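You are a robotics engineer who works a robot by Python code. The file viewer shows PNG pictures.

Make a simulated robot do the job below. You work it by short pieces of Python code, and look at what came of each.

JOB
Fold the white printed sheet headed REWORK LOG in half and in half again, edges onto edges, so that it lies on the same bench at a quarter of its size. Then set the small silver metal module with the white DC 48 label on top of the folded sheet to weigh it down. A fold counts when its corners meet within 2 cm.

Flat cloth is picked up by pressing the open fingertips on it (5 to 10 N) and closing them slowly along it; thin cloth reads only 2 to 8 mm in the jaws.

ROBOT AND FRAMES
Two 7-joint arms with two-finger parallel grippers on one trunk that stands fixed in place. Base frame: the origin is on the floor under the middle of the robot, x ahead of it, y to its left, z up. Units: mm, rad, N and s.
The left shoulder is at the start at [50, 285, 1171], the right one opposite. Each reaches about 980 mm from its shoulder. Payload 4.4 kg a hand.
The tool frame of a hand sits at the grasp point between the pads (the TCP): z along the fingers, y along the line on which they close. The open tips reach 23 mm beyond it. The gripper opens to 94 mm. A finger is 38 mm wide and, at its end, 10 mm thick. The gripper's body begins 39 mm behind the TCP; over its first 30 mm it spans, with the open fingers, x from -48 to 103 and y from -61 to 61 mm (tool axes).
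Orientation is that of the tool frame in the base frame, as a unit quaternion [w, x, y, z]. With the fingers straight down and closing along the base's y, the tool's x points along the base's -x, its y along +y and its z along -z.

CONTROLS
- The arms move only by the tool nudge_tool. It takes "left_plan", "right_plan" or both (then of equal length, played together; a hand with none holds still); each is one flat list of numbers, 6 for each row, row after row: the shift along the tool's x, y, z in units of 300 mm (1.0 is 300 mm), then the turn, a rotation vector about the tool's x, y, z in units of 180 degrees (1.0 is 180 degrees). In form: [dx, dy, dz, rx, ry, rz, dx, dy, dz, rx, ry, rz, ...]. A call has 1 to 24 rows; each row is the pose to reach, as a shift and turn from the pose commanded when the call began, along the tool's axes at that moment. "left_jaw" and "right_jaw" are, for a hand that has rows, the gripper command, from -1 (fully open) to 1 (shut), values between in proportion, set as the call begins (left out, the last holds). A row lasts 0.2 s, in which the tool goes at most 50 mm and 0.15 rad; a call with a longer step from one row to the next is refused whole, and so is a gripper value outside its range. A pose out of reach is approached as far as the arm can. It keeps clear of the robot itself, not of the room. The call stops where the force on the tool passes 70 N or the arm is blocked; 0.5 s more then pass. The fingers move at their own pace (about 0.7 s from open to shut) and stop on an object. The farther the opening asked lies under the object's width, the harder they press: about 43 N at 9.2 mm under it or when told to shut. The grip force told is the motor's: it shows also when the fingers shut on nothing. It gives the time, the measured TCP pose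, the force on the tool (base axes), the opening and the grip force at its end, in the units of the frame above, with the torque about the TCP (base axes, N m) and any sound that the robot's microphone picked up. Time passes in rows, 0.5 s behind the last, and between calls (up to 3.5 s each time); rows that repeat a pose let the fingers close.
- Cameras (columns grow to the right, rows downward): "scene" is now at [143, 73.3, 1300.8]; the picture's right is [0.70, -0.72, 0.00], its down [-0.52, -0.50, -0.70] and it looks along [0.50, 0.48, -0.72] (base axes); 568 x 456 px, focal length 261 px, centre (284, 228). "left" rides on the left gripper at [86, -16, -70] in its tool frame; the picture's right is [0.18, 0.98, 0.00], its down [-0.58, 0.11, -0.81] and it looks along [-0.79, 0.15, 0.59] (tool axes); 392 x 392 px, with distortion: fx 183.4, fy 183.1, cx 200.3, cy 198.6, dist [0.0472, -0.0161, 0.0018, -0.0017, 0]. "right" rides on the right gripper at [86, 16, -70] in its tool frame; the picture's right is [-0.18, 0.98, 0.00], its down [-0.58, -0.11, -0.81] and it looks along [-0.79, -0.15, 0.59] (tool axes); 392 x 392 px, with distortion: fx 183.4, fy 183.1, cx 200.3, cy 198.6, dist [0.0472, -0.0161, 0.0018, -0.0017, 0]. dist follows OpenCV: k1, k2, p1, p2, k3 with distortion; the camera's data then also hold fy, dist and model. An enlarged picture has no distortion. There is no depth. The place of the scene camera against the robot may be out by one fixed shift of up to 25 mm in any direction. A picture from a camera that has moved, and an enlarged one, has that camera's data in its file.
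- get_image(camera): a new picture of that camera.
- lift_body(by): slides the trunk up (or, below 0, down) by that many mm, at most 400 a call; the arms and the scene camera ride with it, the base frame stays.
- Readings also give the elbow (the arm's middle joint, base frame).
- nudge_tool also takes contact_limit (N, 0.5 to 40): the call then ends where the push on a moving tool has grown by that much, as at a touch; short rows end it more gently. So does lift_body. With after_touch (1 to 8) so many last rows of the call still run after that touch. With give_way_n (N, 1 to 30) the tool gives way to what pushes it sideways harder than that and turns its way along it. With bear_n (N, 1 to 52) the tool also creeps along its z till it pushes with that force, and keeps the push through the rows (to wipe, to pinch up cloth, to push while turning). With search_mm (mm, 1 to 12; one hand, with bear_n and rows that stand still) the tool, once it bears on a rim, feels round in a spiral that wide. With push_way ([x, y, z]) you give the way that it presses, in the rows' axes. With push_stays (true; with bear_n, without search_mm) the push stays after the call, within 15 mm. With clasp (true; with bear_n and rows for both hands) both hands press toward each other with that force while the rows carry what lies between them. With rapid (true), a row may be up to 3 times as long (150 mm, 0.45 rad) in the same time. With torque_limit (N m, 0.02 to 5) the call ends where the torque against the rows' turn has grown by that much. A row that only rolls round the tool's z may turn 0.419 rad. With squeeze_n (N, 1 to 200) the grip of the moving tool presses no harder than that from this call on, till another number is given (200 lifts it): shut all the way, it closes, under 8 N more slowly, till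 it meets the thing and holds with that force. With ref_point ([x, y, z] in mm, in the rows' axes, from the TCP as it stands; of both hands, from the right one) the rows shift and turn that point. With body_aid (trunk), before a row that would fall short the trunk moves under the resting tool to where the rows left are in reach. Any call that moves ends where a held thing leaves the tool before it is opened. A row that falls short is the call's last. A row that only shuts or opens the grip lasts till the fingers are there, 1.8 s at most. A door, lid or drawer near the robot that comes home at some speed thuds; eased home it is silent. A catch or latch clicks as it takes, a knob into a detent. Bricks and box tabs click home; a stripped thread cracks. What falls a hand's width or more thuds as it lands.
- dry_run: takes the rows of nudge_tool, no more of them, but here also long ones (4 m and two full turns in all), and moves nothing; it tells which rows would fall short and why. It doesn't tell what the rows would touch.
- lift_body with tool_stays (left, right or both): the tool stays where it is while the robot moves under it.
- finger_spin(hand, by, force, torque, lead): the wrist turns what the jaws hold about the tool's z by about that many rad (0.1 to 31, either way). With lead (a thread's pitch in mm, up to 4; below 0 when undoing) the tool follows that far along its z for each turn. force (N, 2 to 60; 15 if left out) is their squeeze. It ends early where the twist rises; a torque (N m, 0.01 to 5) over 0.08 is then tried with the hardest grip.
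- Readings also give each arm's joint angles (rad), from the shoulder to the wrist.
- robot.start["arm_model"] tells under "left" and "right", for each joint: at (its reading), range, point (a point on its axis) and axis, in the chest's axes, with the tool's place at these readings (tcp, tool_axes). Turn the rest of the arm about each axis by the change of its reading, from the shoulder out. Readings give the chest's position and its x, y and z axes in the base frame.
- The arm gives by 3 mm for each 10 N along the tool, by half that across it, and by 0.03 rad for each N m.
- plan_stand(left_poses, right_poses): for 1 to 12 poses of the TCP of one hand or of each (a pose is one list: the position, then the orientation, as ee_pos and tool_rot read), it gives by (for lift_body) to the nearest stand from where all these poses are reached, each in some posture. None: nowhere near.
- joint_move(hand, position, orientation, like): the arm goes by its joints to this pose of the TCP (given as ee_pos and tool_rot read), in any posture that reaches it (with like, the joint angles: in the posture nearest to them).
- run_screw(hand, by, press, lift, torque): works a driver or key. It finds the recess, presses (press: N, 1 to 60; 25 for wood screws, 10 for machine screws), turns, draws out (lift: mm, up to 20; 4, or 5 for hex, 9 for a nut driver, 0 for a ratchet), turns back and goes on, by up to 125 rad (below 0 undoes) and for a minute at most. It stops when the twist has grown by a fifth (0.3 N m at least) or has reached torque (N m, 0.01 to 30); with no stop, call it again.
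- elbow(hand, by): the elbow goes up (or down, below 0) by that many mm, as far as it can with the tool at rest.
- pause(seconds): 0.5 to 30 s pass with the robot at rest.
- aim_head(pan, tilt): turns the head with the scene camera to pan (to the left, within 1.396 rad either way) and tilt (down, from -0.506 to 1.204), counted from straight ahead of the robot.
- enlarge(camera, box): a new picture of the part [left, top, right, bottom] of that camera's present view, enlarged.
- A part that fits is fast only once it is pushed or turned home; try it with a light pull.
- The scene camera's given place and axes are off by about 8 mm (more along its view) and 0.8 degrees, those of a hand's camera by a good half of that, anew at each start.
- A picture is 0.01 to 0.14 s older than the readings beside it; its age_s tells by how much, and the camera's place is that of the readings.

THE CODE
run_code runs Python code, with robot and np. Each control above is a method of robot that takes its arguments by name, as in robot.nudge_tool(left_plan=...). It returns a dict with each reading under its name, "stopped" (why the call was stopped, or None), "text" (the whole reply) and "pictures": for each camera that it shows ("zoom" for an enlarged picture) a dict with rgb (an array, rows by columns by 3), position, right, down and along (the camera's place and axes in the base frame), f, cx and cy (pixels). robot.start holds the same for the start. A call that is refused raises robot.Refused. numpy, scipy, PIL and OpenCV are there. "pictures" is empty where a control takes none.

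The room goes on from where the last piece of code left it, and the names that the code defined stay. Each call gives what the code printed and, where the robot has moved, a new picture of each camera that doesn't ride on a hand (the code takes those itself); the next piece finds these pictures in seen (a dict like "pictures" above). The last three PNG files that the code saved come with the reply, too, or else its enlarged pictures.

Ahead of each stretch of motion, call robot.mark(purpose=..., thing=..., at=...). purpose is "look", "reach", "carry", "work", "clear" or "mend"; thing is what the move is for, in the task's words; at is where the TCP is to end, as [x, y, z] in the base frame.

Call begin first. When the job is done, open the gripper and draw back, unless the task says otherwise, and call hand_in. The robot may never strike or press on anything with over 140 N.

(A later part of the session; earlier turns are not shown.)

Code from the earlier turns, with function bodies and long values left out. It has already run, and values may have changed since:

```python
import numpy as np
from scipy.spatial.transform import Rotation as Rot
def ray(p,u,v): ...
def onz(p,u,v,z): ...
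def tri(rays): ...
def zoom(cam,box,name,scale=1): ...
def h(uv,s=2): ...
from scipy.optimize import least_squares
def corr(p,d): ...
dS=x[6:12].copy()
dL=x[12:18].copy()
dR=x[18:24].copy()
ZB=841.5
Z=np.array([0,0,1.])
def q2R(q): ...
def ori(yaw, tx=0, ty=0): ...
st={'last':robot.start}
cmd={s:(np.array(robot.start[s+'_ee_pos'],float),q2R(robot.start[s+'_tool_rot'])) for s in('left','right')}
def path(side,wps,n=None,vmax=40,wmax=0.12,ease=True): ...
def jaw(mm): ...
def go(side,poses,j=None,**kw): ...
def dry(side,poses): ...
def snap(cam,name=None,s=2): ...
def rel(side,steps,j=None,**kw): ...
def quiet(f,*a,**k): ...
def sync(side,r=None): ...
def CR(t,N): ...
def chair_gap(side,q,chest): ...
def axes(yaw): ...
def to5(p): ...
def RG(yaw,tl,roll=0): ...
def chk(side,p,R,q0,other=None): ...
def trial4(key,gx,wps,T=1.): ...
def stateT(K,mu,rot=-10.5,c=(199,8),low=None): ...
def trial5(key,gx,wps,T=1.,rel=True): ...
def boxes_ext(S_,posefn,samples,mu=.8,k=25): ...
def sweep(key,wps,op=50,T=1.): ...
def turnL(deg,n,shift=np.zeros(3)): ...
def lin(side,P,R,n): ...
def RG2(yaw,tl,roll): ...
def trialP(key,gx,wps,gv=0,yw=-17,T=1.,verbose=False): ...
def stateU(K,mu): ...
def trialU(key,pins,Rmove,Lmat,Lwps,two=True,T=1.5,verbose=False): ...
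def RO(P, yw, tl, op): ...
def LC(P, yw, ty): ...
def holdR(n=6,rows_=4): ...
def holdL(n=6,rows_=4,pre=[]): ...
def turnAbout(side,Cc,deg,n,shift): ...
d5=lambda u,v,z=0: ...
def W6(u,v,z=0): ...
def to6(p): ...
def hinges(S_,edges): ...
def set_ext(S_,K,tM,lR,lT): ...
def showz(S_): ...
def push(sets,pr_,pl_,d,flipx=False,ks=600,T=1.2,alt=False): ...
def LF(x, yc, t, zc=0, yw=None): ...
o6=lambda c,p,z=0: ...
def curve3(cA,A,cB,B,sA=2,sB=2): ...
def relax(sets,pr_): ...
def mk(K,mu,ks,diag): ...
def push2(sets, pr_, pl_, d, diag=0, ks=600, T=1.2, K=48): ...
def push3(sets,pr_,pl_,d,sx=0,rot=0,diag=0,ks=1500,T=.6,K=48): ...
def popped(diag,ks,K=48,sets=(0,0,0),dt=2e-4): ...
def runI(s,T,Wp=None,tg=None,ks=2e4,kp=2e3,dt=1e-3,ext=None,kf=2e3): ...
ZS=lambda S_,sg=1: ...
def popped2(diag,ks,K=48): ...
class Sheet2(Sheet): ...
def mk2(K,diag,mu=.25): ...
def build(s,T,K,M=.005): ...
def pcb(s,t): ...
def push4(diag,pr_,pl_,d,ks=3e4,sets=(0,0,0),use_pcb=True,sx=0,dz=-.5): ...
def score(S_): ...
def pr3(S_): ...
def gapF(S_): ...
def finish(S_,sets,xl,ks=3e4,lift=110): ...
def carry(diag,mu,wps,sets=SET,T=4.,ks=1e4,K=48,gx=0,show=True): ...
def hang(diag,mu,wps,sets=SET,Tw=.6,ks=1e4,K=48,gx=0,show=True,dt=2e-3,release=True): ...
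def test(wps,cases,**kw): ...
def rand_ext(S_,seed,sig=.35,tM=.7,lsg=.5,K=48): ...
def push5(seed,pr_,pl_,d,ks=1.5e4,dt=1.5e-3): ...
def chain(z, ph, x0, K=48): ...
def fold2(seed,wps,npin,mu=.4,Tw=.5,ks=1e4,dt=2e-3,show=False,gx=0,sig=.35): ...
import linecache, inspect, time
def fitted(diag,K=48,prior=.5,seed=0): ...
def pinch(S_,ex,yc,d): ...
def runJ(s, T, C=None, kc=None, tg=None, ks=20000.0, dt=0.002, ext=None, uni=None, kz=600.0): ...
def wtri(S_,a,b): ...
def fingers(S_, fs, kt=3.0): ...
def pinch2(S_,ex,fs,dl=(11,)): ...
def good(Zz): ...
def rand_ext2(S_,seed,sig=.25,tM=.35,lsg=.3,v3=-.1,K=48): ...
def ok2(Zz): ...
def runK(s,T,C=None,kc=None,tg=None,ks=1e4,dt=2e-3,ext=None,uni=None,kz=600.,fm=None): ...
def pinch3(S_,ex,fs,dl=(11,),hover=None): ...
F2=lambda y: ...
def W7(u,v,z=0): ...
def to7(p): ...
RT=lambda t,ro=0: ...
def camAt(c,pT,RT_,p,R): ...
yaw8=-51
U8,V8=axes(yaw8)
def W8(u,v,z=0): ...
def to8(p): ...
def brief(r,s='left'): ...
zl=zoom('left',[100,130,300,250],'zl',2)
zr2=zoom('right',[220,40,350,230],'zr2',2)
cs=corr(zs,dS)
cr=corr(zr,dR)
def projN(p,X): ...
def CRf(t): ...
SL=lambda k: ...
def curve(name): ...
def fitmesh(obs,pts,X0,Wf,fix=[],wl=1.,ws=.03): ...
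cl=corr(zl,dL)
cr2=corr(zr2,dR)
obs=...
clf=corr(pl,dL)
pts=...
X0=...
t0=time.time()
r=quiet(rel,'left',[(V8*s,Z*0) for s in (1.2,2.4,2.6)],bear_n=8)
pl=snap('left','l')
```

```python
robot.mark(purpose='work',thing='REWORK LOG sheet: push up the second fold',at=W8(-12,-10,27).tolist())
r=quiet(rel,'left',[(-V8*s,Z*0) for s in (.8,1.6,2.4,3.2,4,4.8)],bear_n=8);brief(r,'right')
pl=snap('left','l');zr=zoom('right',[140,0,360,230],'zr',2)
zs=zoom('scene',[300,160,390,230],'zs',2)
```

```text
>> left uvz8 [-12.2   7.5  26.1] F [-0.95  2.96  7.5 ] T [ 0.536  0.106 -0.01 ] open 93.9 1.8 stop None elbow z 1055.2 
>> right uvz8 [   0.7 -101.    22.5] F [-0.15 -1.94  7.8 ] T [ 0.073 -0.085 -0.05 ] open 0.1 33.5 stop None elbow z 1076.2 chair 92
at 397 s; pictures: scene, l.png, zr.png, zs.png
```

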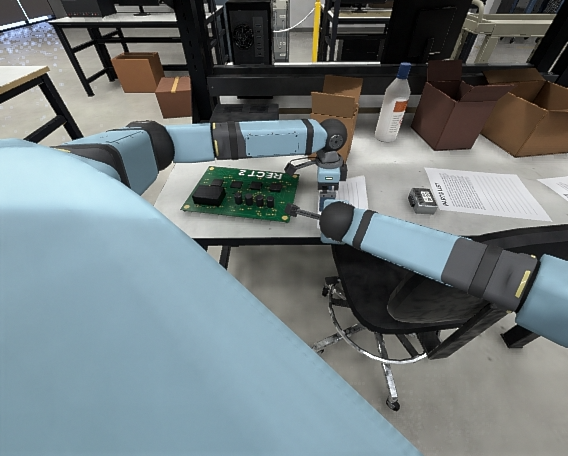

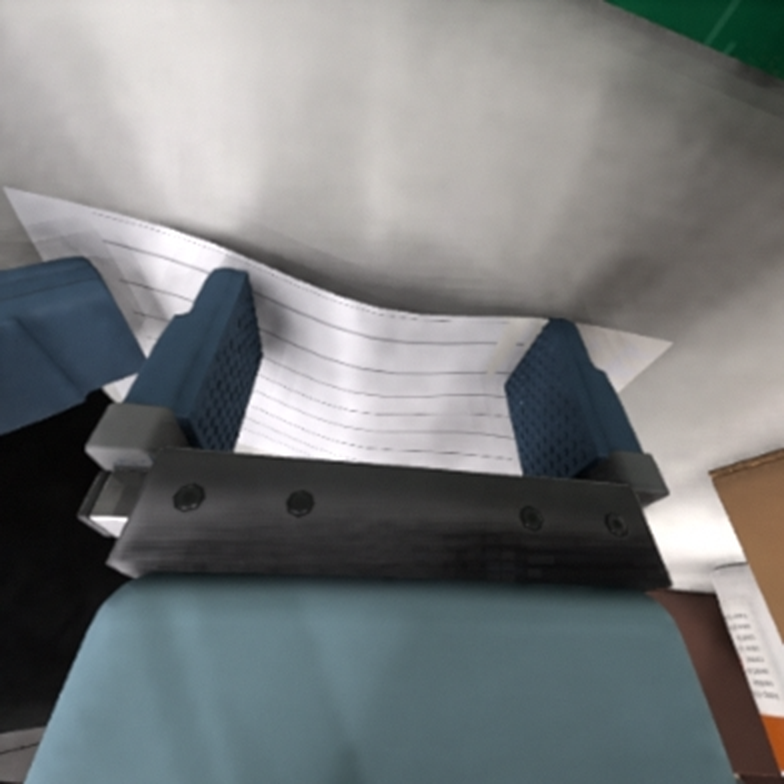

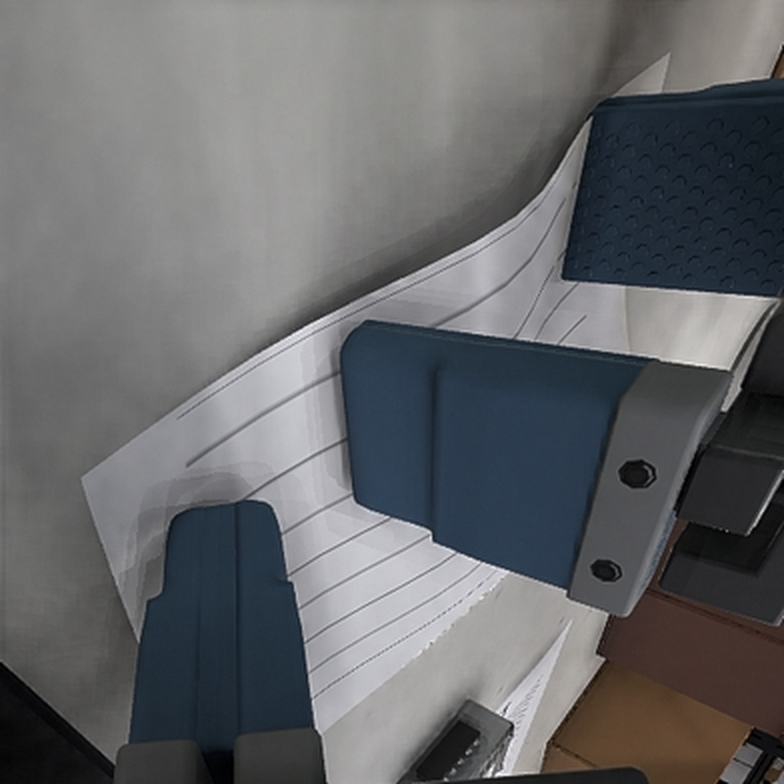

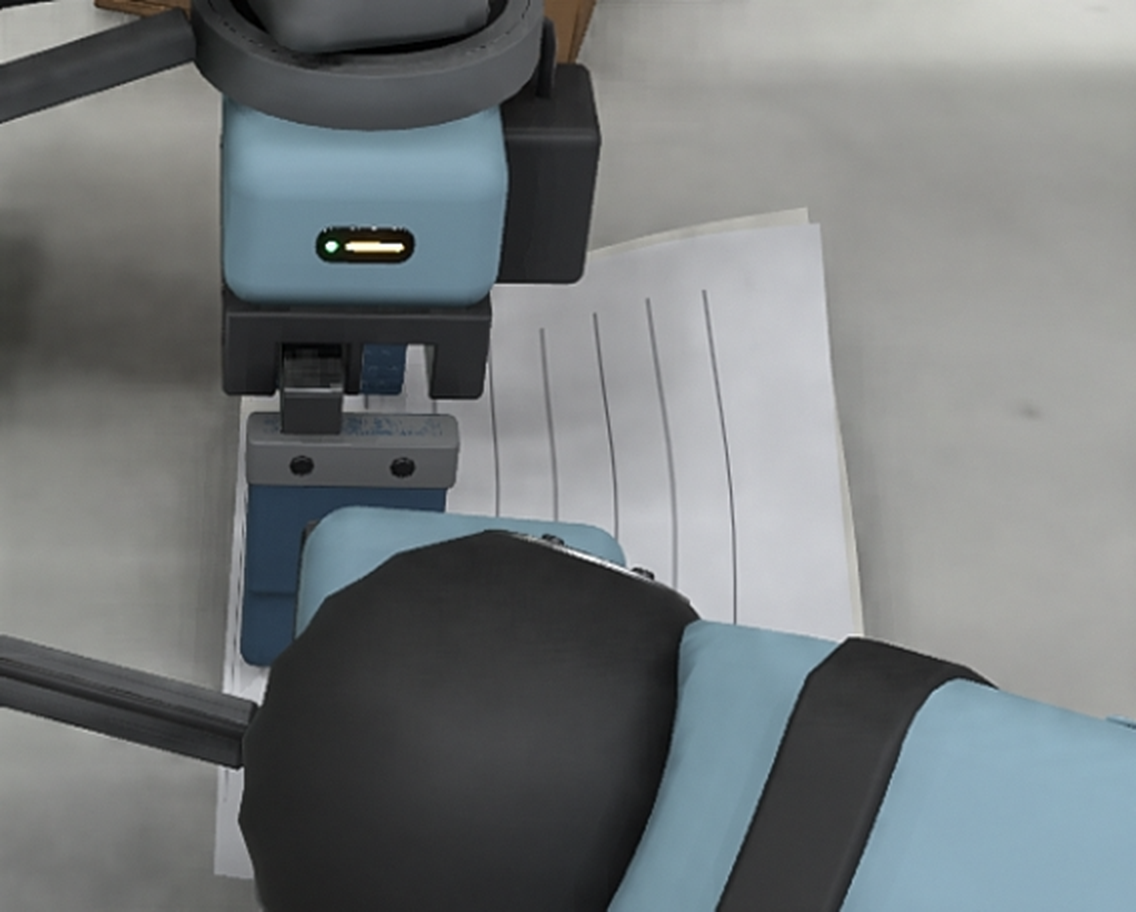

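```python
cl=corr(pl,dL);cr=corr(zr,dR)
zc=zoom('scene',[295,65,385,175],'zs',2);cs=corr(zc,dS)
print('carton base corner (left cam)',to5(onz(cl,*h((709,471)),ZB)).round(),'edge',to5(onz(cl,*h((783,448)),ZB)).round())
def Bpose(P,psi,tau,lam,w):
    # far finger's outer front corner at P; psi 0 = jaws along u (camera at the back), 90 = jaws along v
    R=ori(yaw8-90+psi)*Rot.from_euler('x',tau,degrees=True)*Rot.from_euler('y',lam,degrees=True)
    return P-R.apply([-18,w/2+9,23]),R
B8=np.array([U8,V8,Z]).T
for psi,tau,lam in[(0,0,4),(0,30,4),(45,31,4),(90,30,4),(90,0,0)]:
    p,R=Bpose(W8(72,65 if tau==0 and psi==0 else 31,0),psi,tau,lam,80)
    print(psi,tau,'TCP',to8(p).round(),'tips',[to8(p+R.apply(c)).round().tolist() for c in([18,49,23],[-18,-40,23],[18,-40,23])],'cam',to8(p+R.apply([103,-16,-70])).round(),'wrist',to8(p+R.apply([0,0,-162])).round())
```

```text
carton base corner (left cam) [ 65. 187.   0.] edge [ 33. 195.   0.]
0 0 TCP [23. 81. 24.] tips [[72.0, 101.0, 3.0], [-17.0, 65.0, 0.0], [-17.0, 101.0, 3.0]] cam [  7. 179. 101.] wrist [ 23.  70. 186.]
0 30 TCP [42. 47. 45.] tips [[73.0, 67.0, 2.0], [-5.0, 31.0, 44.0], [-4.0, 67.0, 47.0]] cam [ 66. 145. 120.] wrist [122.  36. 185.]
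45 31 TCP [40. 22. 46.] tips [[48.0, 57.0, 2.0], [18.0, -23.0, 46.0], [-6.0, 3.0, 48.0]] cam [-11. 109. 120.] wrist [106.  73. 185.]
90 30 TCP [56.  1. 45.] tips [[36.0, 32.0, 2.0], [72.0, -46.0, 44.0], [36.0, -45.0, 47.0]] cam [-42.  25. 120.] wrist [ 67.  81. 185.]
90 0 TCP [ 54. -18.  23.] tips [[36.0, 31.0, 0.0], [72.0, -58.0, 0.0], [36.0, -58.0, 0.0]] cam [-49. -34.  93.] wrist [ 54. -18. 185.]
at 397 s; pictures: zs.png
```

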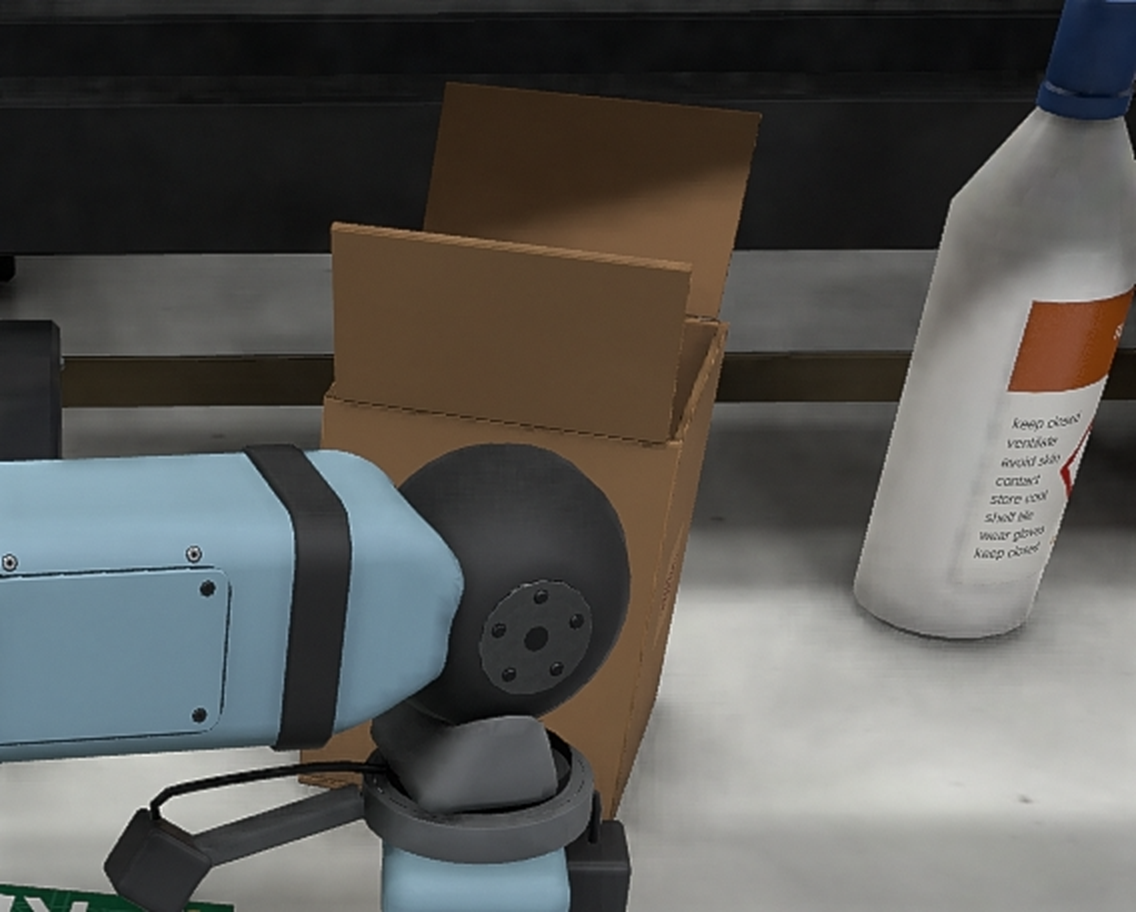

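```python
sync('left');p0,Ra=cmd['left']
hov=Bpose(W8(72,56,22),0,0,7,80)
robot.mark(purpose='mend',thing='REWORK LOG sheet: spread both fingertips along its far half',at=Bpose(W8(72,65,0),0,0,7,80)[0].tolist())
pp=[(p0+4*V8+3*Z,Ra),(p0+6*V8+16*Z,Ra)]
mid=(W8(0,40,62),ori(yaw8-42))
sv=cmd['left'];cmd['left']=pp[-1];pp+=path('left',[mid,(hov[0]+6*Z,hov[1])],wmax=.135,ease=False);cmd['left']=sv
print(len(pp));dry('left',pp)
r=quiet(go,'left',pp[:2]);r=quiet(go,'left',pp[2:],jaw(80));brief(r,'right');sync('left')
pl=snap('left','l');zr=zoom('right',[140,0,360,230],'zr',2)
zs=zoom('scene',[300,150,390,220],'zs',2)
```

```text
15
every row is in reach
>> left uvz8 [-13.1  12.4  36.8] F [-0.53  0.3  -1.4 ] T [ 0.028  0.003 -0.02 ] open 93.9 0.1 stop None elbow z 1058.0 
>> left uvz8 [22.9 70.7 47. ] F [-0.43 -0.68  0.3 ] T [0.013 0.016 0.01 ] open 79.3 0.1 stop None elbow z 1080.6 
>> right uvz8 [   0.6 -100.2   22. ] F [-0.46 -1.04  6.2 ] T [ 0.031 -0.025 -0.02 ] open 0.1 33.2 stop None elbow z 1076.2 chair 91
at 402 s; pictures: scene, l.png, zr.png, zs.png
```

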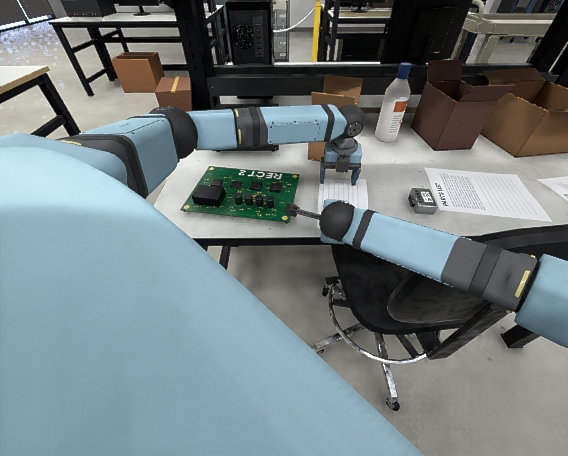

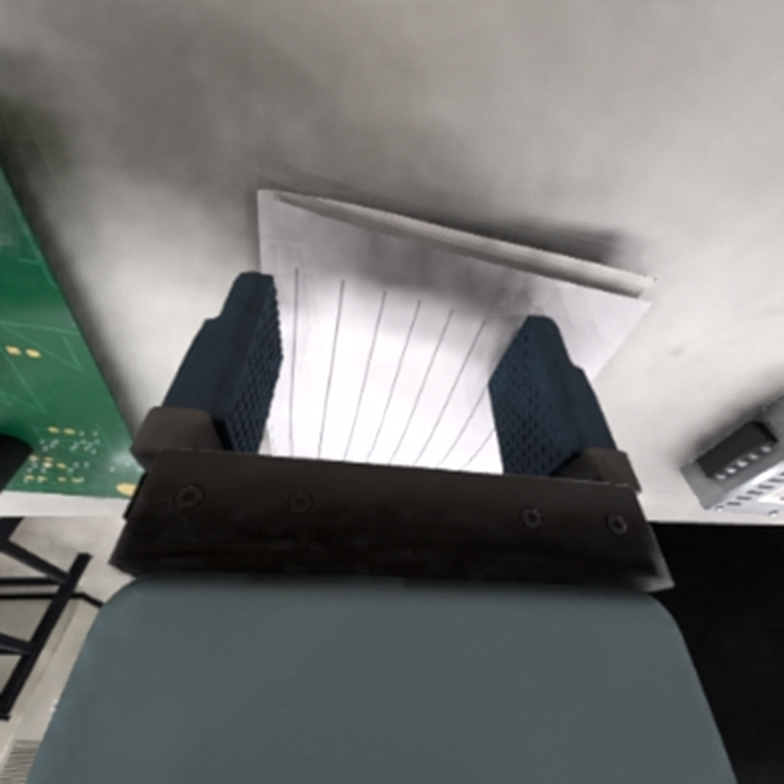

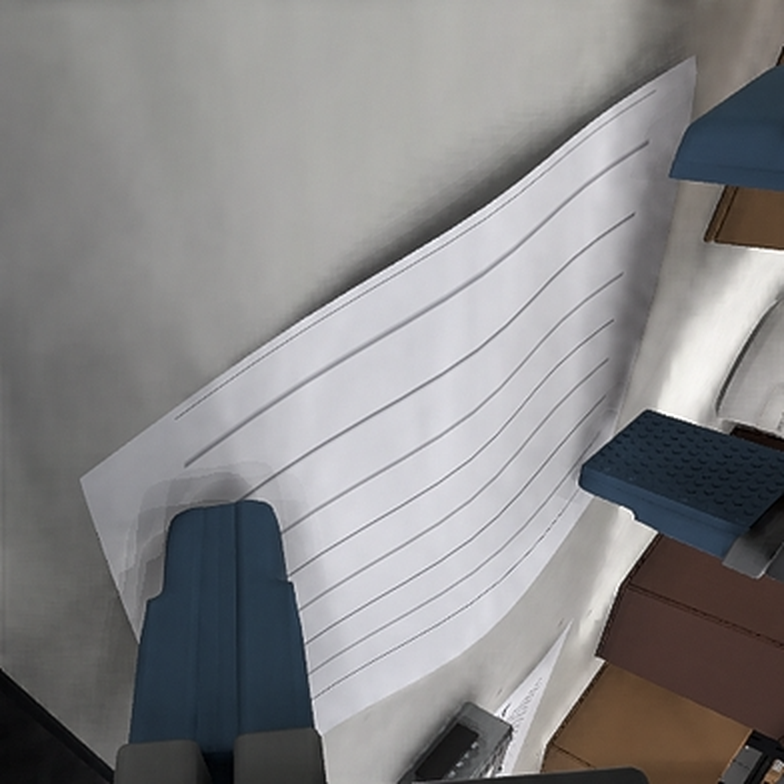

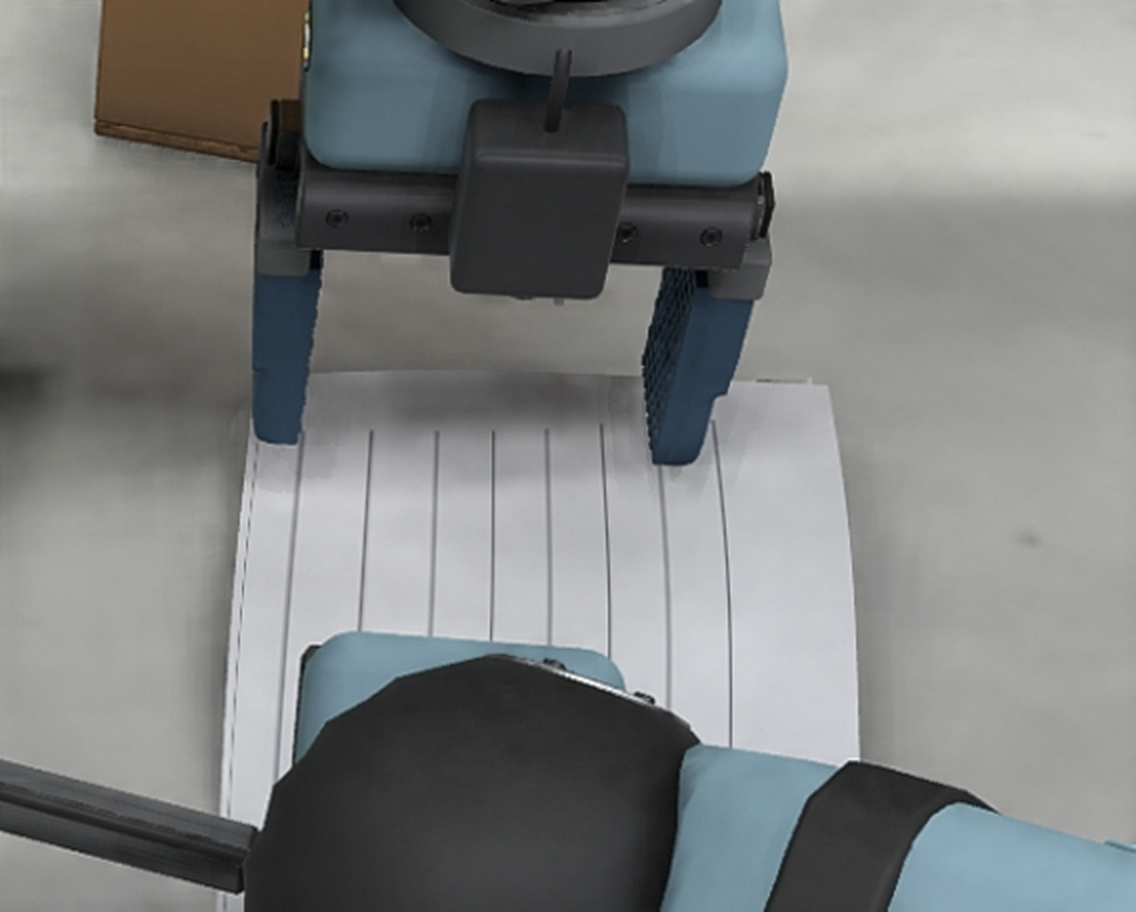

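```python
cl=corr(pl,dL);cr=corr(zr,dR);cs=corr(zs,dS)
for n,rs in [('crease far',[(cl,(259,190)),(cr,(695,57))]),('l2 far',[(cl,(297,268)),(cr,(649,142))]),('l3 far',[(cl,(344,281)),(cr,(635,213))]),('l4 far',[(cl,(385,291)),(cr,(623,273))]),('l5 far',[(cl,(420,300)),(cr,(614,319))]),('l6 far',[(cl,(453,309)),(cr,(609,358))]),('l7 far',[(cl,(486,319)),(cr,(605,395))]),('top far corner',[(cl,(652,303)),(cs,(828,385))])]:
    X,e=tri([ray(c,*h(uv)) for c,uv in rs]);print(n,to8(X).round(1),e)
print('bottom far corner',to8(onz(cl,*h((657,279)),ZB+1)).round(1),'crease near',to8(onz(cr,*h((81,480)),ZB+1)).round(1))
r=st['last'];p=np.array(r['left_ee_pos']);R=q2R(r['left_tool_rot'])
print('tips',[to8(p+R.apply(c)).round(1).tolist() for c in([-18,49,23],[-18,-40,23],[-18,-49,23])])
```

```text
crease far [-21.3 104.6   4.2] [1.5, 1.5]
l2 far [-11.   82.2   5.9] [1.6, 1.6]
l3 far [ 5.  80.9  7.4] [1.4, 1.4]
l4 far [19.9 80.   8.7] [1.6, 1.6]
l5 far [32.8 79.1  9.9] [1.6, 1.6]
l6 far [45.  78.6 11.8] [1.5, 1.5]
l7 far [57.4 77.9 14.1] [1.3, 1.3]
top far corner [110.5  97.1  19.8] [3.1, 3.1]
bottom far corner [118.4  97.4   1. ] crease near [ -30.5 -104.5    1. ]
tips [[71.8, 54.8, 22.3], [-17.2, 55.4, 22.2], [-26.2, 55.5, 22.2]]
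at 402 s; pictures: none, as the robot has not moved
```

```python
yaw9=-53.5;U9,V9=axes(yaw9);O9=W8(-26,0)
def W9(u,v,z=0): return O9+u*U9+v*V9+z*Z
def to9(p): d=np.array(p)-O9;return np.array([d@U9,d@V9,d[2]])
def brief(r,s='left'):
    T=np.array(r[s+'_torque']);F=np.array(r.get(s+'_mean force',r[s+'_force']))
    print('>>',s,'uvz9',to9(r[s+'_ee_pos']).round(1),'F',np.round([F@U9,F@V9,F[2]],2),'T',np.round([T@U9,T@V9,T[2]],3),'open',r[s+'_opening'],r[s+'_finger_force'],'stop',r['stopped'],'elbow z',r[s+'_elbow'][2],('chair %d'%chair_gap('right',r['right_joint angles'],np.array(r['chest position'])) if s=='right' else ''))
def Bpose(P,psi,tau,lam,w):
    R=ori(yaw9-90+psi)*Rot.from_euler('x',tau,degrees=True)*Rot.from_euler('y',lam,degrees=True)
    return P-R.apply([-18,w/2+9,23]),R
robot.mark(purpose='work',thing='REWORK LOG sheet: push up the second fold',at=Bpose(W9(96,30,0),0,0,6,79.3)[0].tolist())
pp=[Bpose(W9(96,v,z),0,-.4,6,79.3) for v,z in[(61,17),(63,11),(64,5),(64,2)]];pp+=[pp[-1]]*2
r=quiet(go,'left',pp,bear_n=14,push_way=cmd['left'][1].inv().apply([0,0,-1]).tolist());brief(r,'right')
pl=snap('left','l');zr=zoom('right',[140,0,360,230],'zr',2)
zs=zoom('scene',[300,150,390,220],'zs',2)
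```

```text
>> left uvz9 [47.7 78.7 23.9] F [-1.51 -0.58 18.27] T [-0.279  0.43  -0.01 ] open 79.4 0.4 stop None elbow z 1067.7 
>> right uvz9 [  31.8 -100.5   22.1] F [0.92 2.02 8.96] T [ 0.138 -0.015  0.04 ] open 0.1 33.4 stop None elbow z 1075.3 chair 91
at 403 s; pictures: scene, l.png, zr.png, zs.png
```

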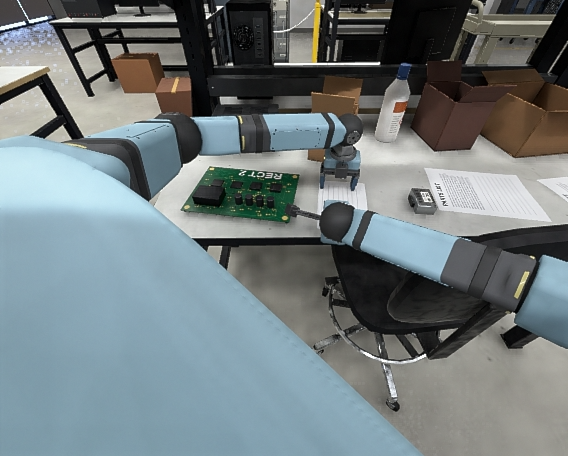

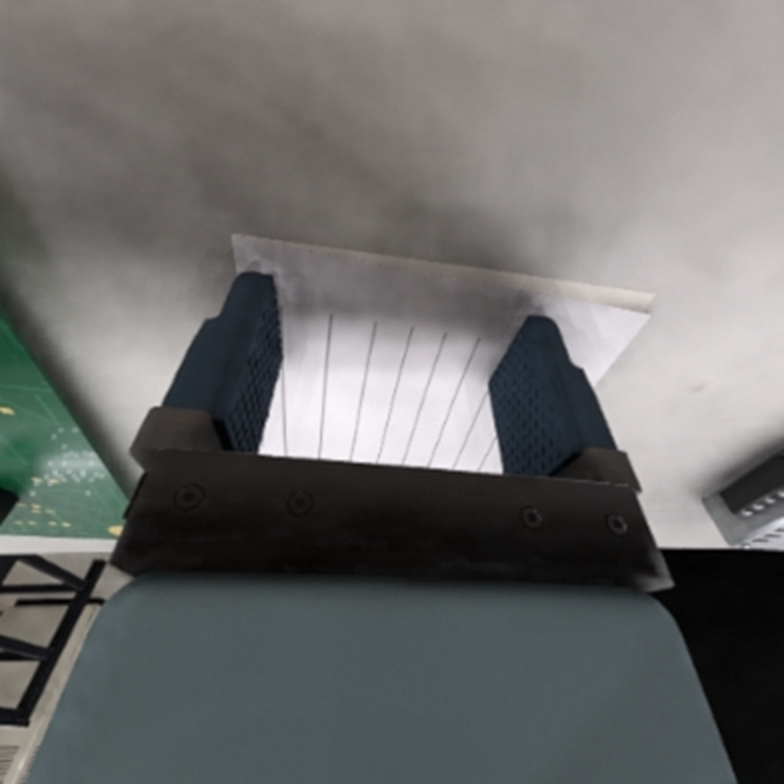

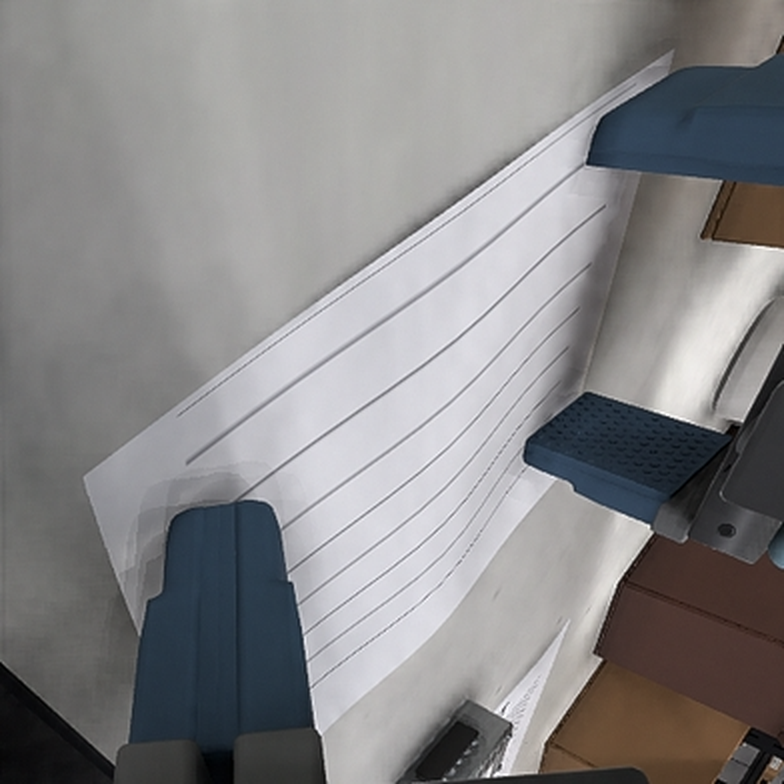

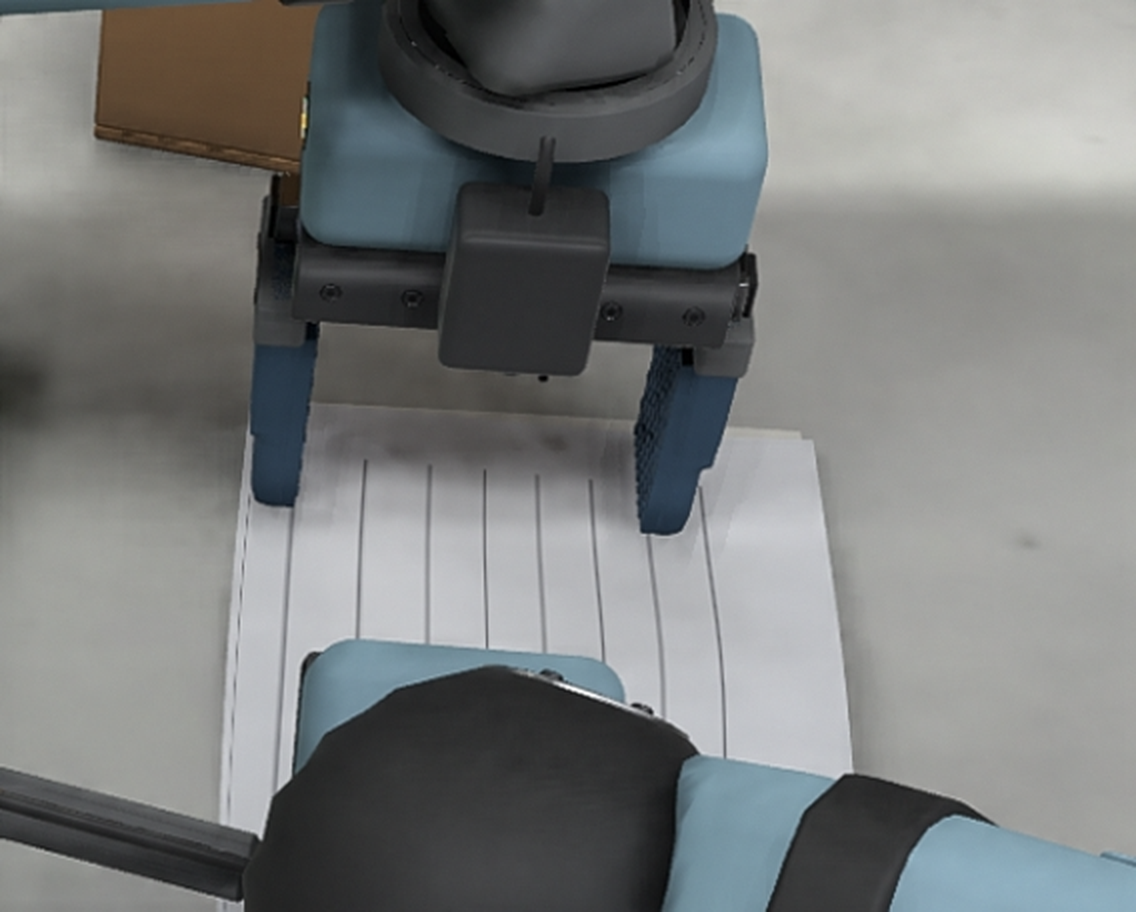

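```python
dn=cmd['left'][1].inv().apply([0,0,-1]).tolist()
r=quiet(rel,'left',[(-V9*s,V9*a) for s,a in ((1.5,.1),(3.5,.2),(5.5,.3),(7.5,.3),(8,.3))],bear_n=17,push_way=dn);brief(r,'right')
pl=snap('left','l');zr=zoom('right',[140,0,360,230],'zr',2)
zs=zoom('scene',[300,150,390,220],'zs',2)
```

```text
>> left uvz9 [46.8 75.6 24.4] F [ 0.09 10.88 18.  ] T [-0.009  0.206 -0.18 ] open 79.3 0.1 stop None elbow z 1067.1 
>> right uvz9 [  30.3 -103.5   22.3] F [ 1.23 -4.89  8.5 ] T [-0.07 -0.06 -0.04] open 0.1 33.2 stop None elbow z 1079.2 chair 91
at 404 s; pictures: scene, l.png, zr.png, zs.png
```

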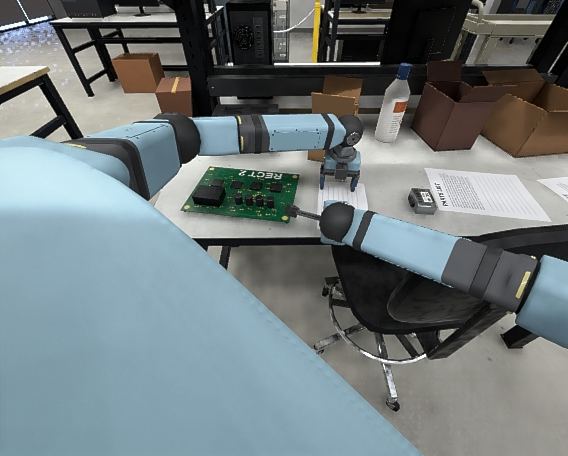

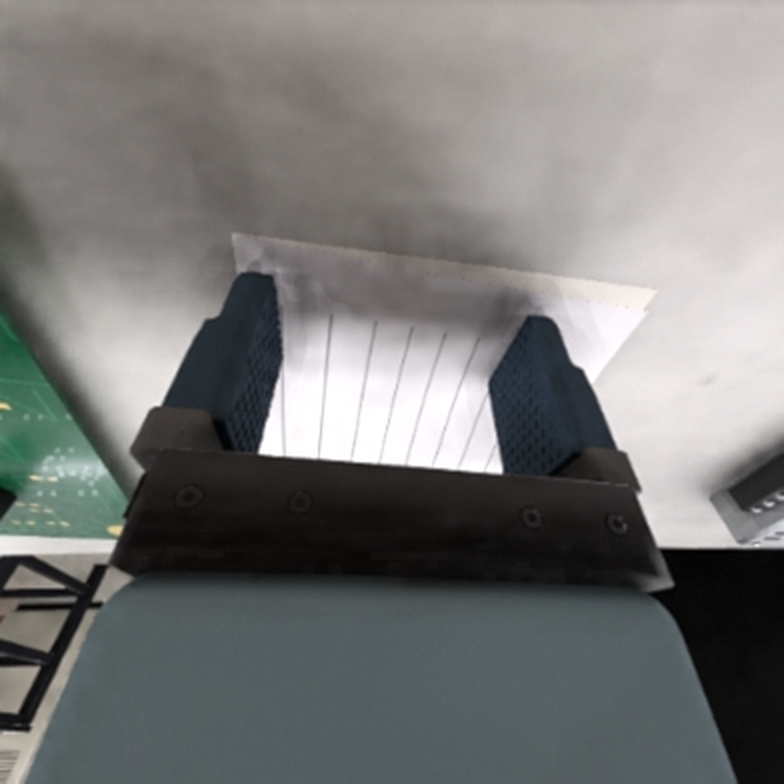

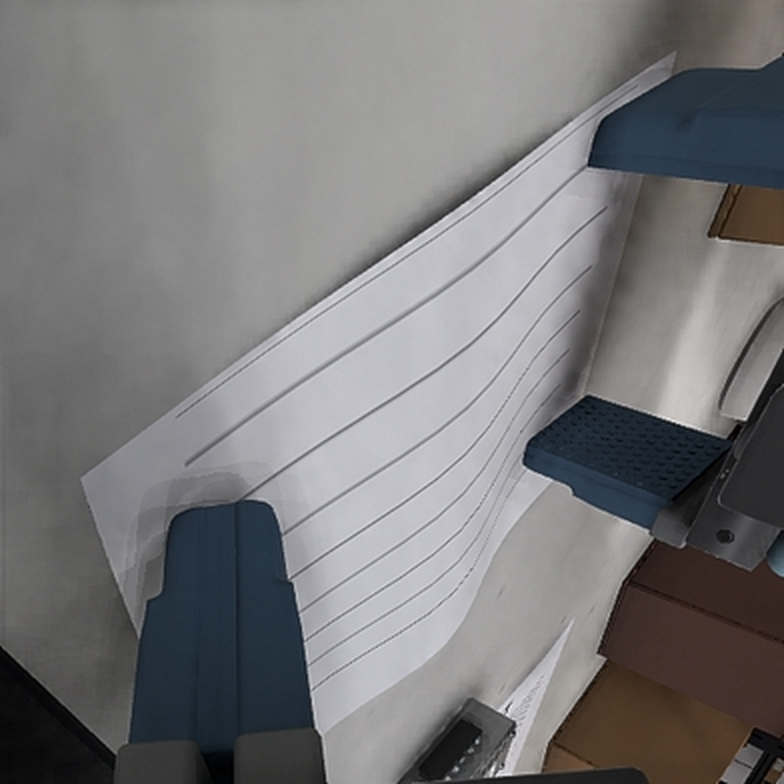

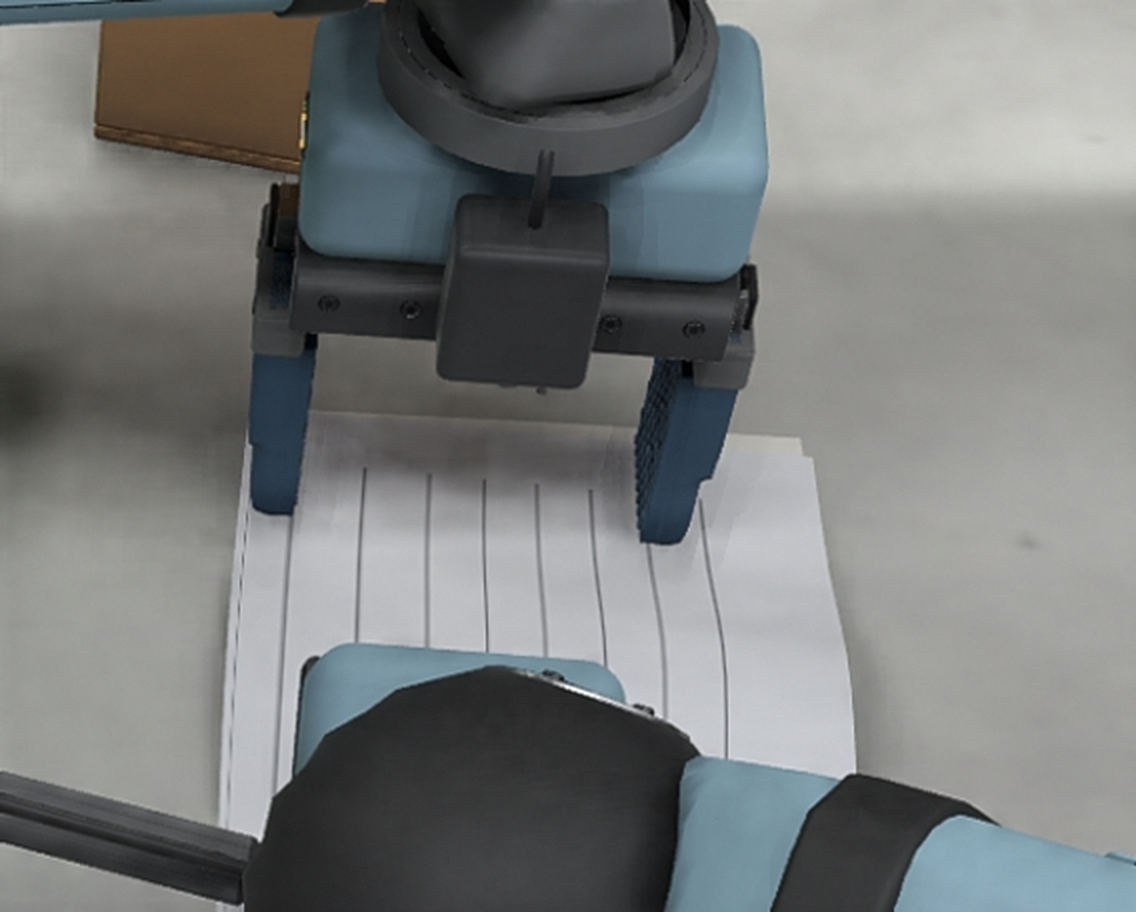

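```python
def rockAbout(side,C,rv,n,shift):
    p0,R0_=cmd[side];out=[]
    for t in np.linspace(0,1,n+1)[1:]:
        Q=Rot.from_rotvec(np.radians(np.array(rv))*t);out.append((C+Q.apply(p0-C)+shift*t,Q*R0_))
    return out
p0,Ra=cmd['left'];Cc=p0+Ra.apply([-18,-48.5,23]);print(to9(Cc))
r=quiet(go,'left',rockAbout('left',Cc,-3.6*V9,4,Z*0),bear_n=12,push_way=dn);brief(r,'right')
pl=snap('left','l');zr=zoom('right',[140,0,360,230],'zr',2)
zs=zoom('scene',[300,150,390,220],'zs',2)
```

```text
[-1.64733643 60.03660499 -0.51325409]
>> left uvz9 [45.8 73.6 27. ] F [ 0.21  1.96 12.4 ] T [-0.087  0.537 -0.12 ] open 79.3 0.0 stop None elbow z 1065.7 
>> right uvz9 [  31.  -100.7   22.1] F [-0.33 -1.62  8.3 ] T [ 0.026 -0.032  0.   ] open 0.1 33.6 stop None elbow z 1079.2 chair 92
at 406 s; pictures: scene, l.png, zr.png, zs.png
```

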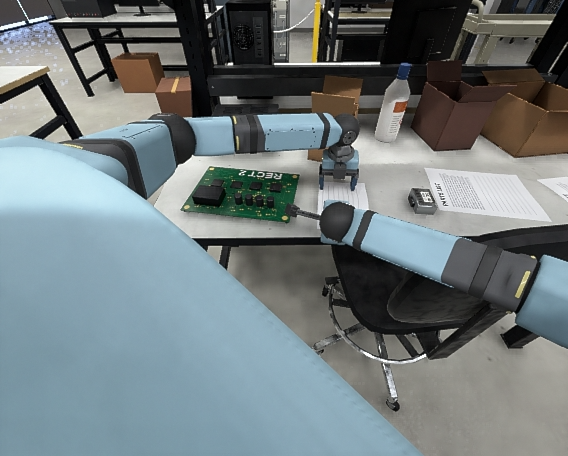

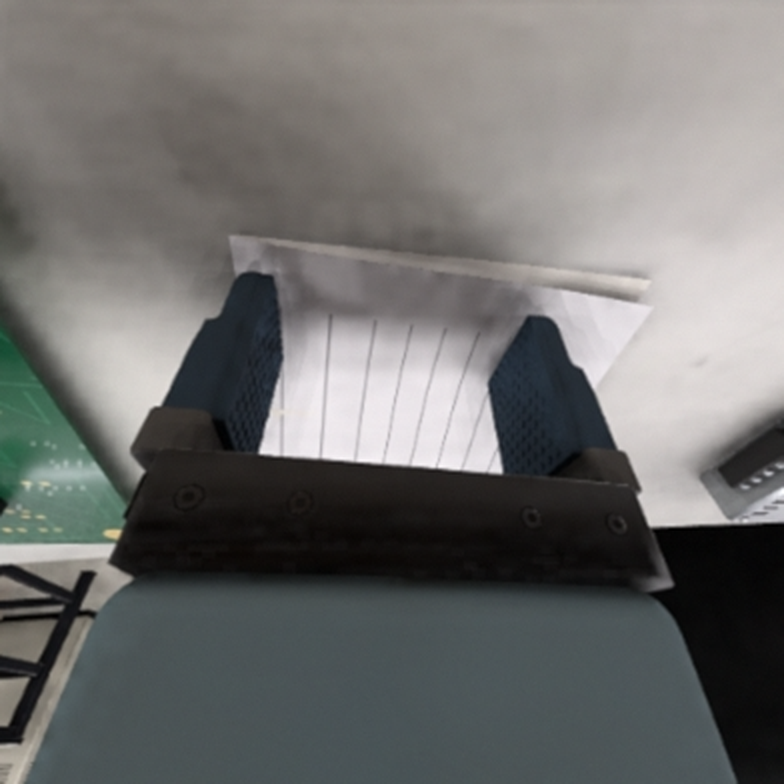

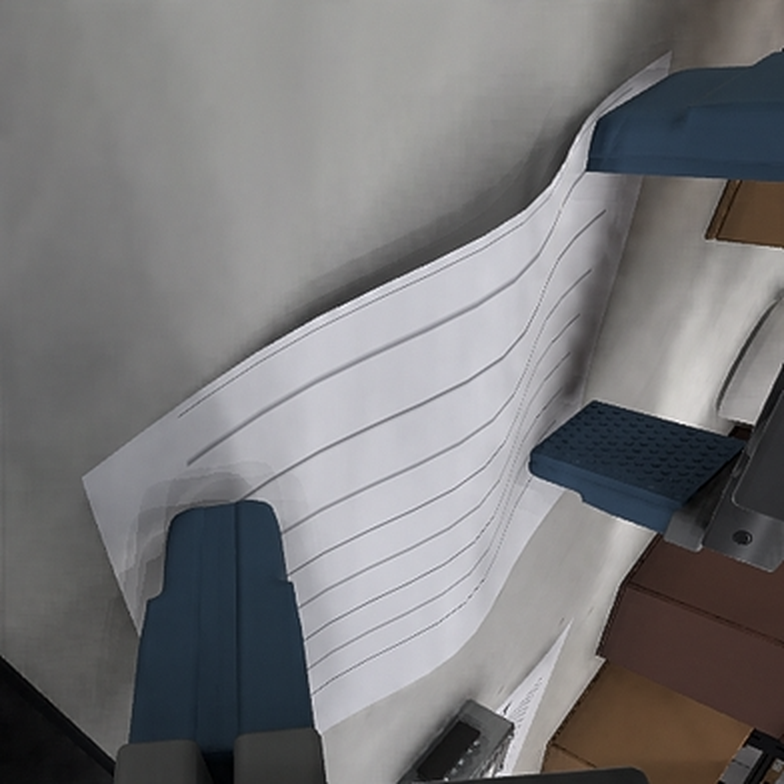

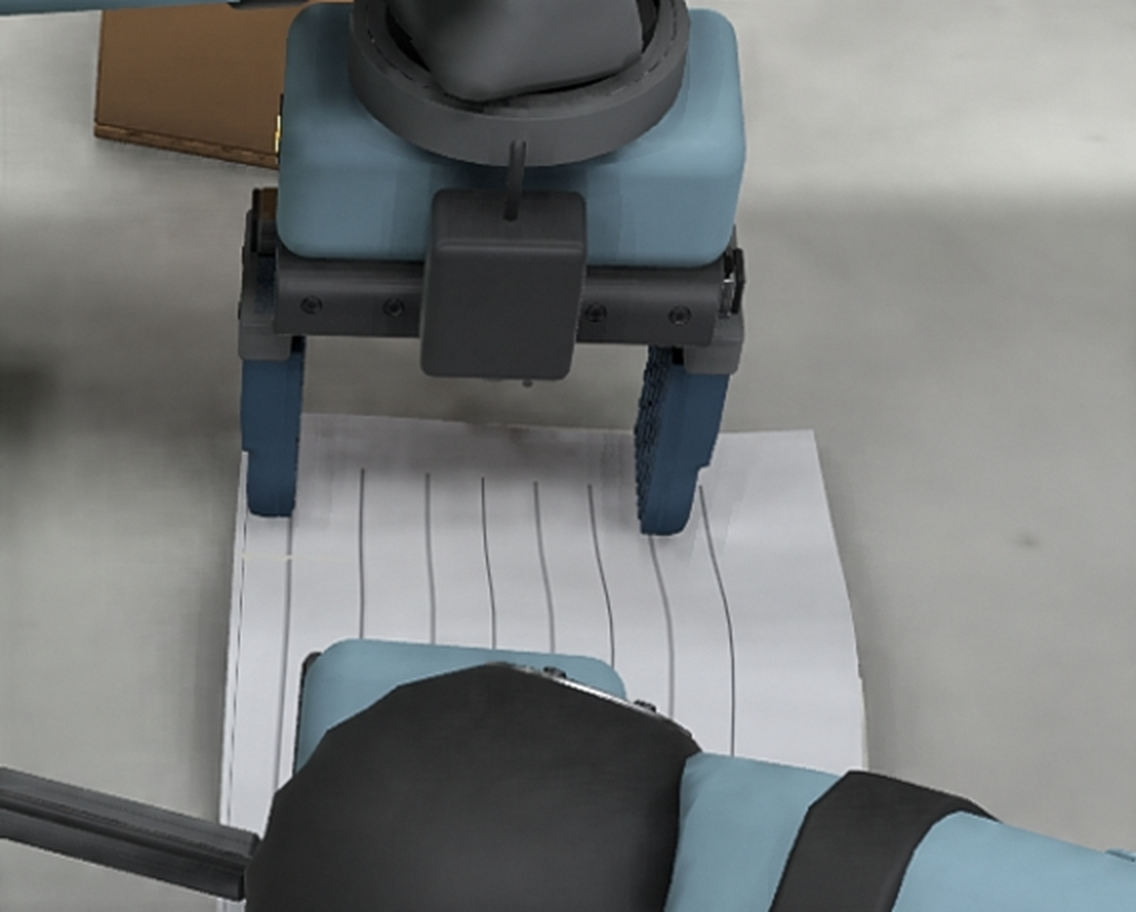

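```python
r=quiet(rel,'left',[(-V9*s,Z*0) for s in (1.5,4,7,10,12)],bear_n=10,push_way=dn);brief(r,'right')
pl=snap('left','l');zr=zoom('right',[140,0,360,230],'zr',2)
zs=zoom('scene',[300,150,390,220],'zs',2)
```

```text
>> left uvz9 [45.5 59.8 28.2] F [-0.72  2.4  10.5 ] T [-0.073  0.44  -0.11 ] open 79.4 0.2 stop None elbow z 1065.1 
>> right uvz9 [  29.6 -101.6   22.3] F [ 0.35 -1.88  8.9 ] T [ 0.008 -0.056  0.01 ] open 0.1 33.1 stop None elbow z 1077.3 chair 91
at 407 s; pictures: scene, l.png, zr.png, zs.png
```

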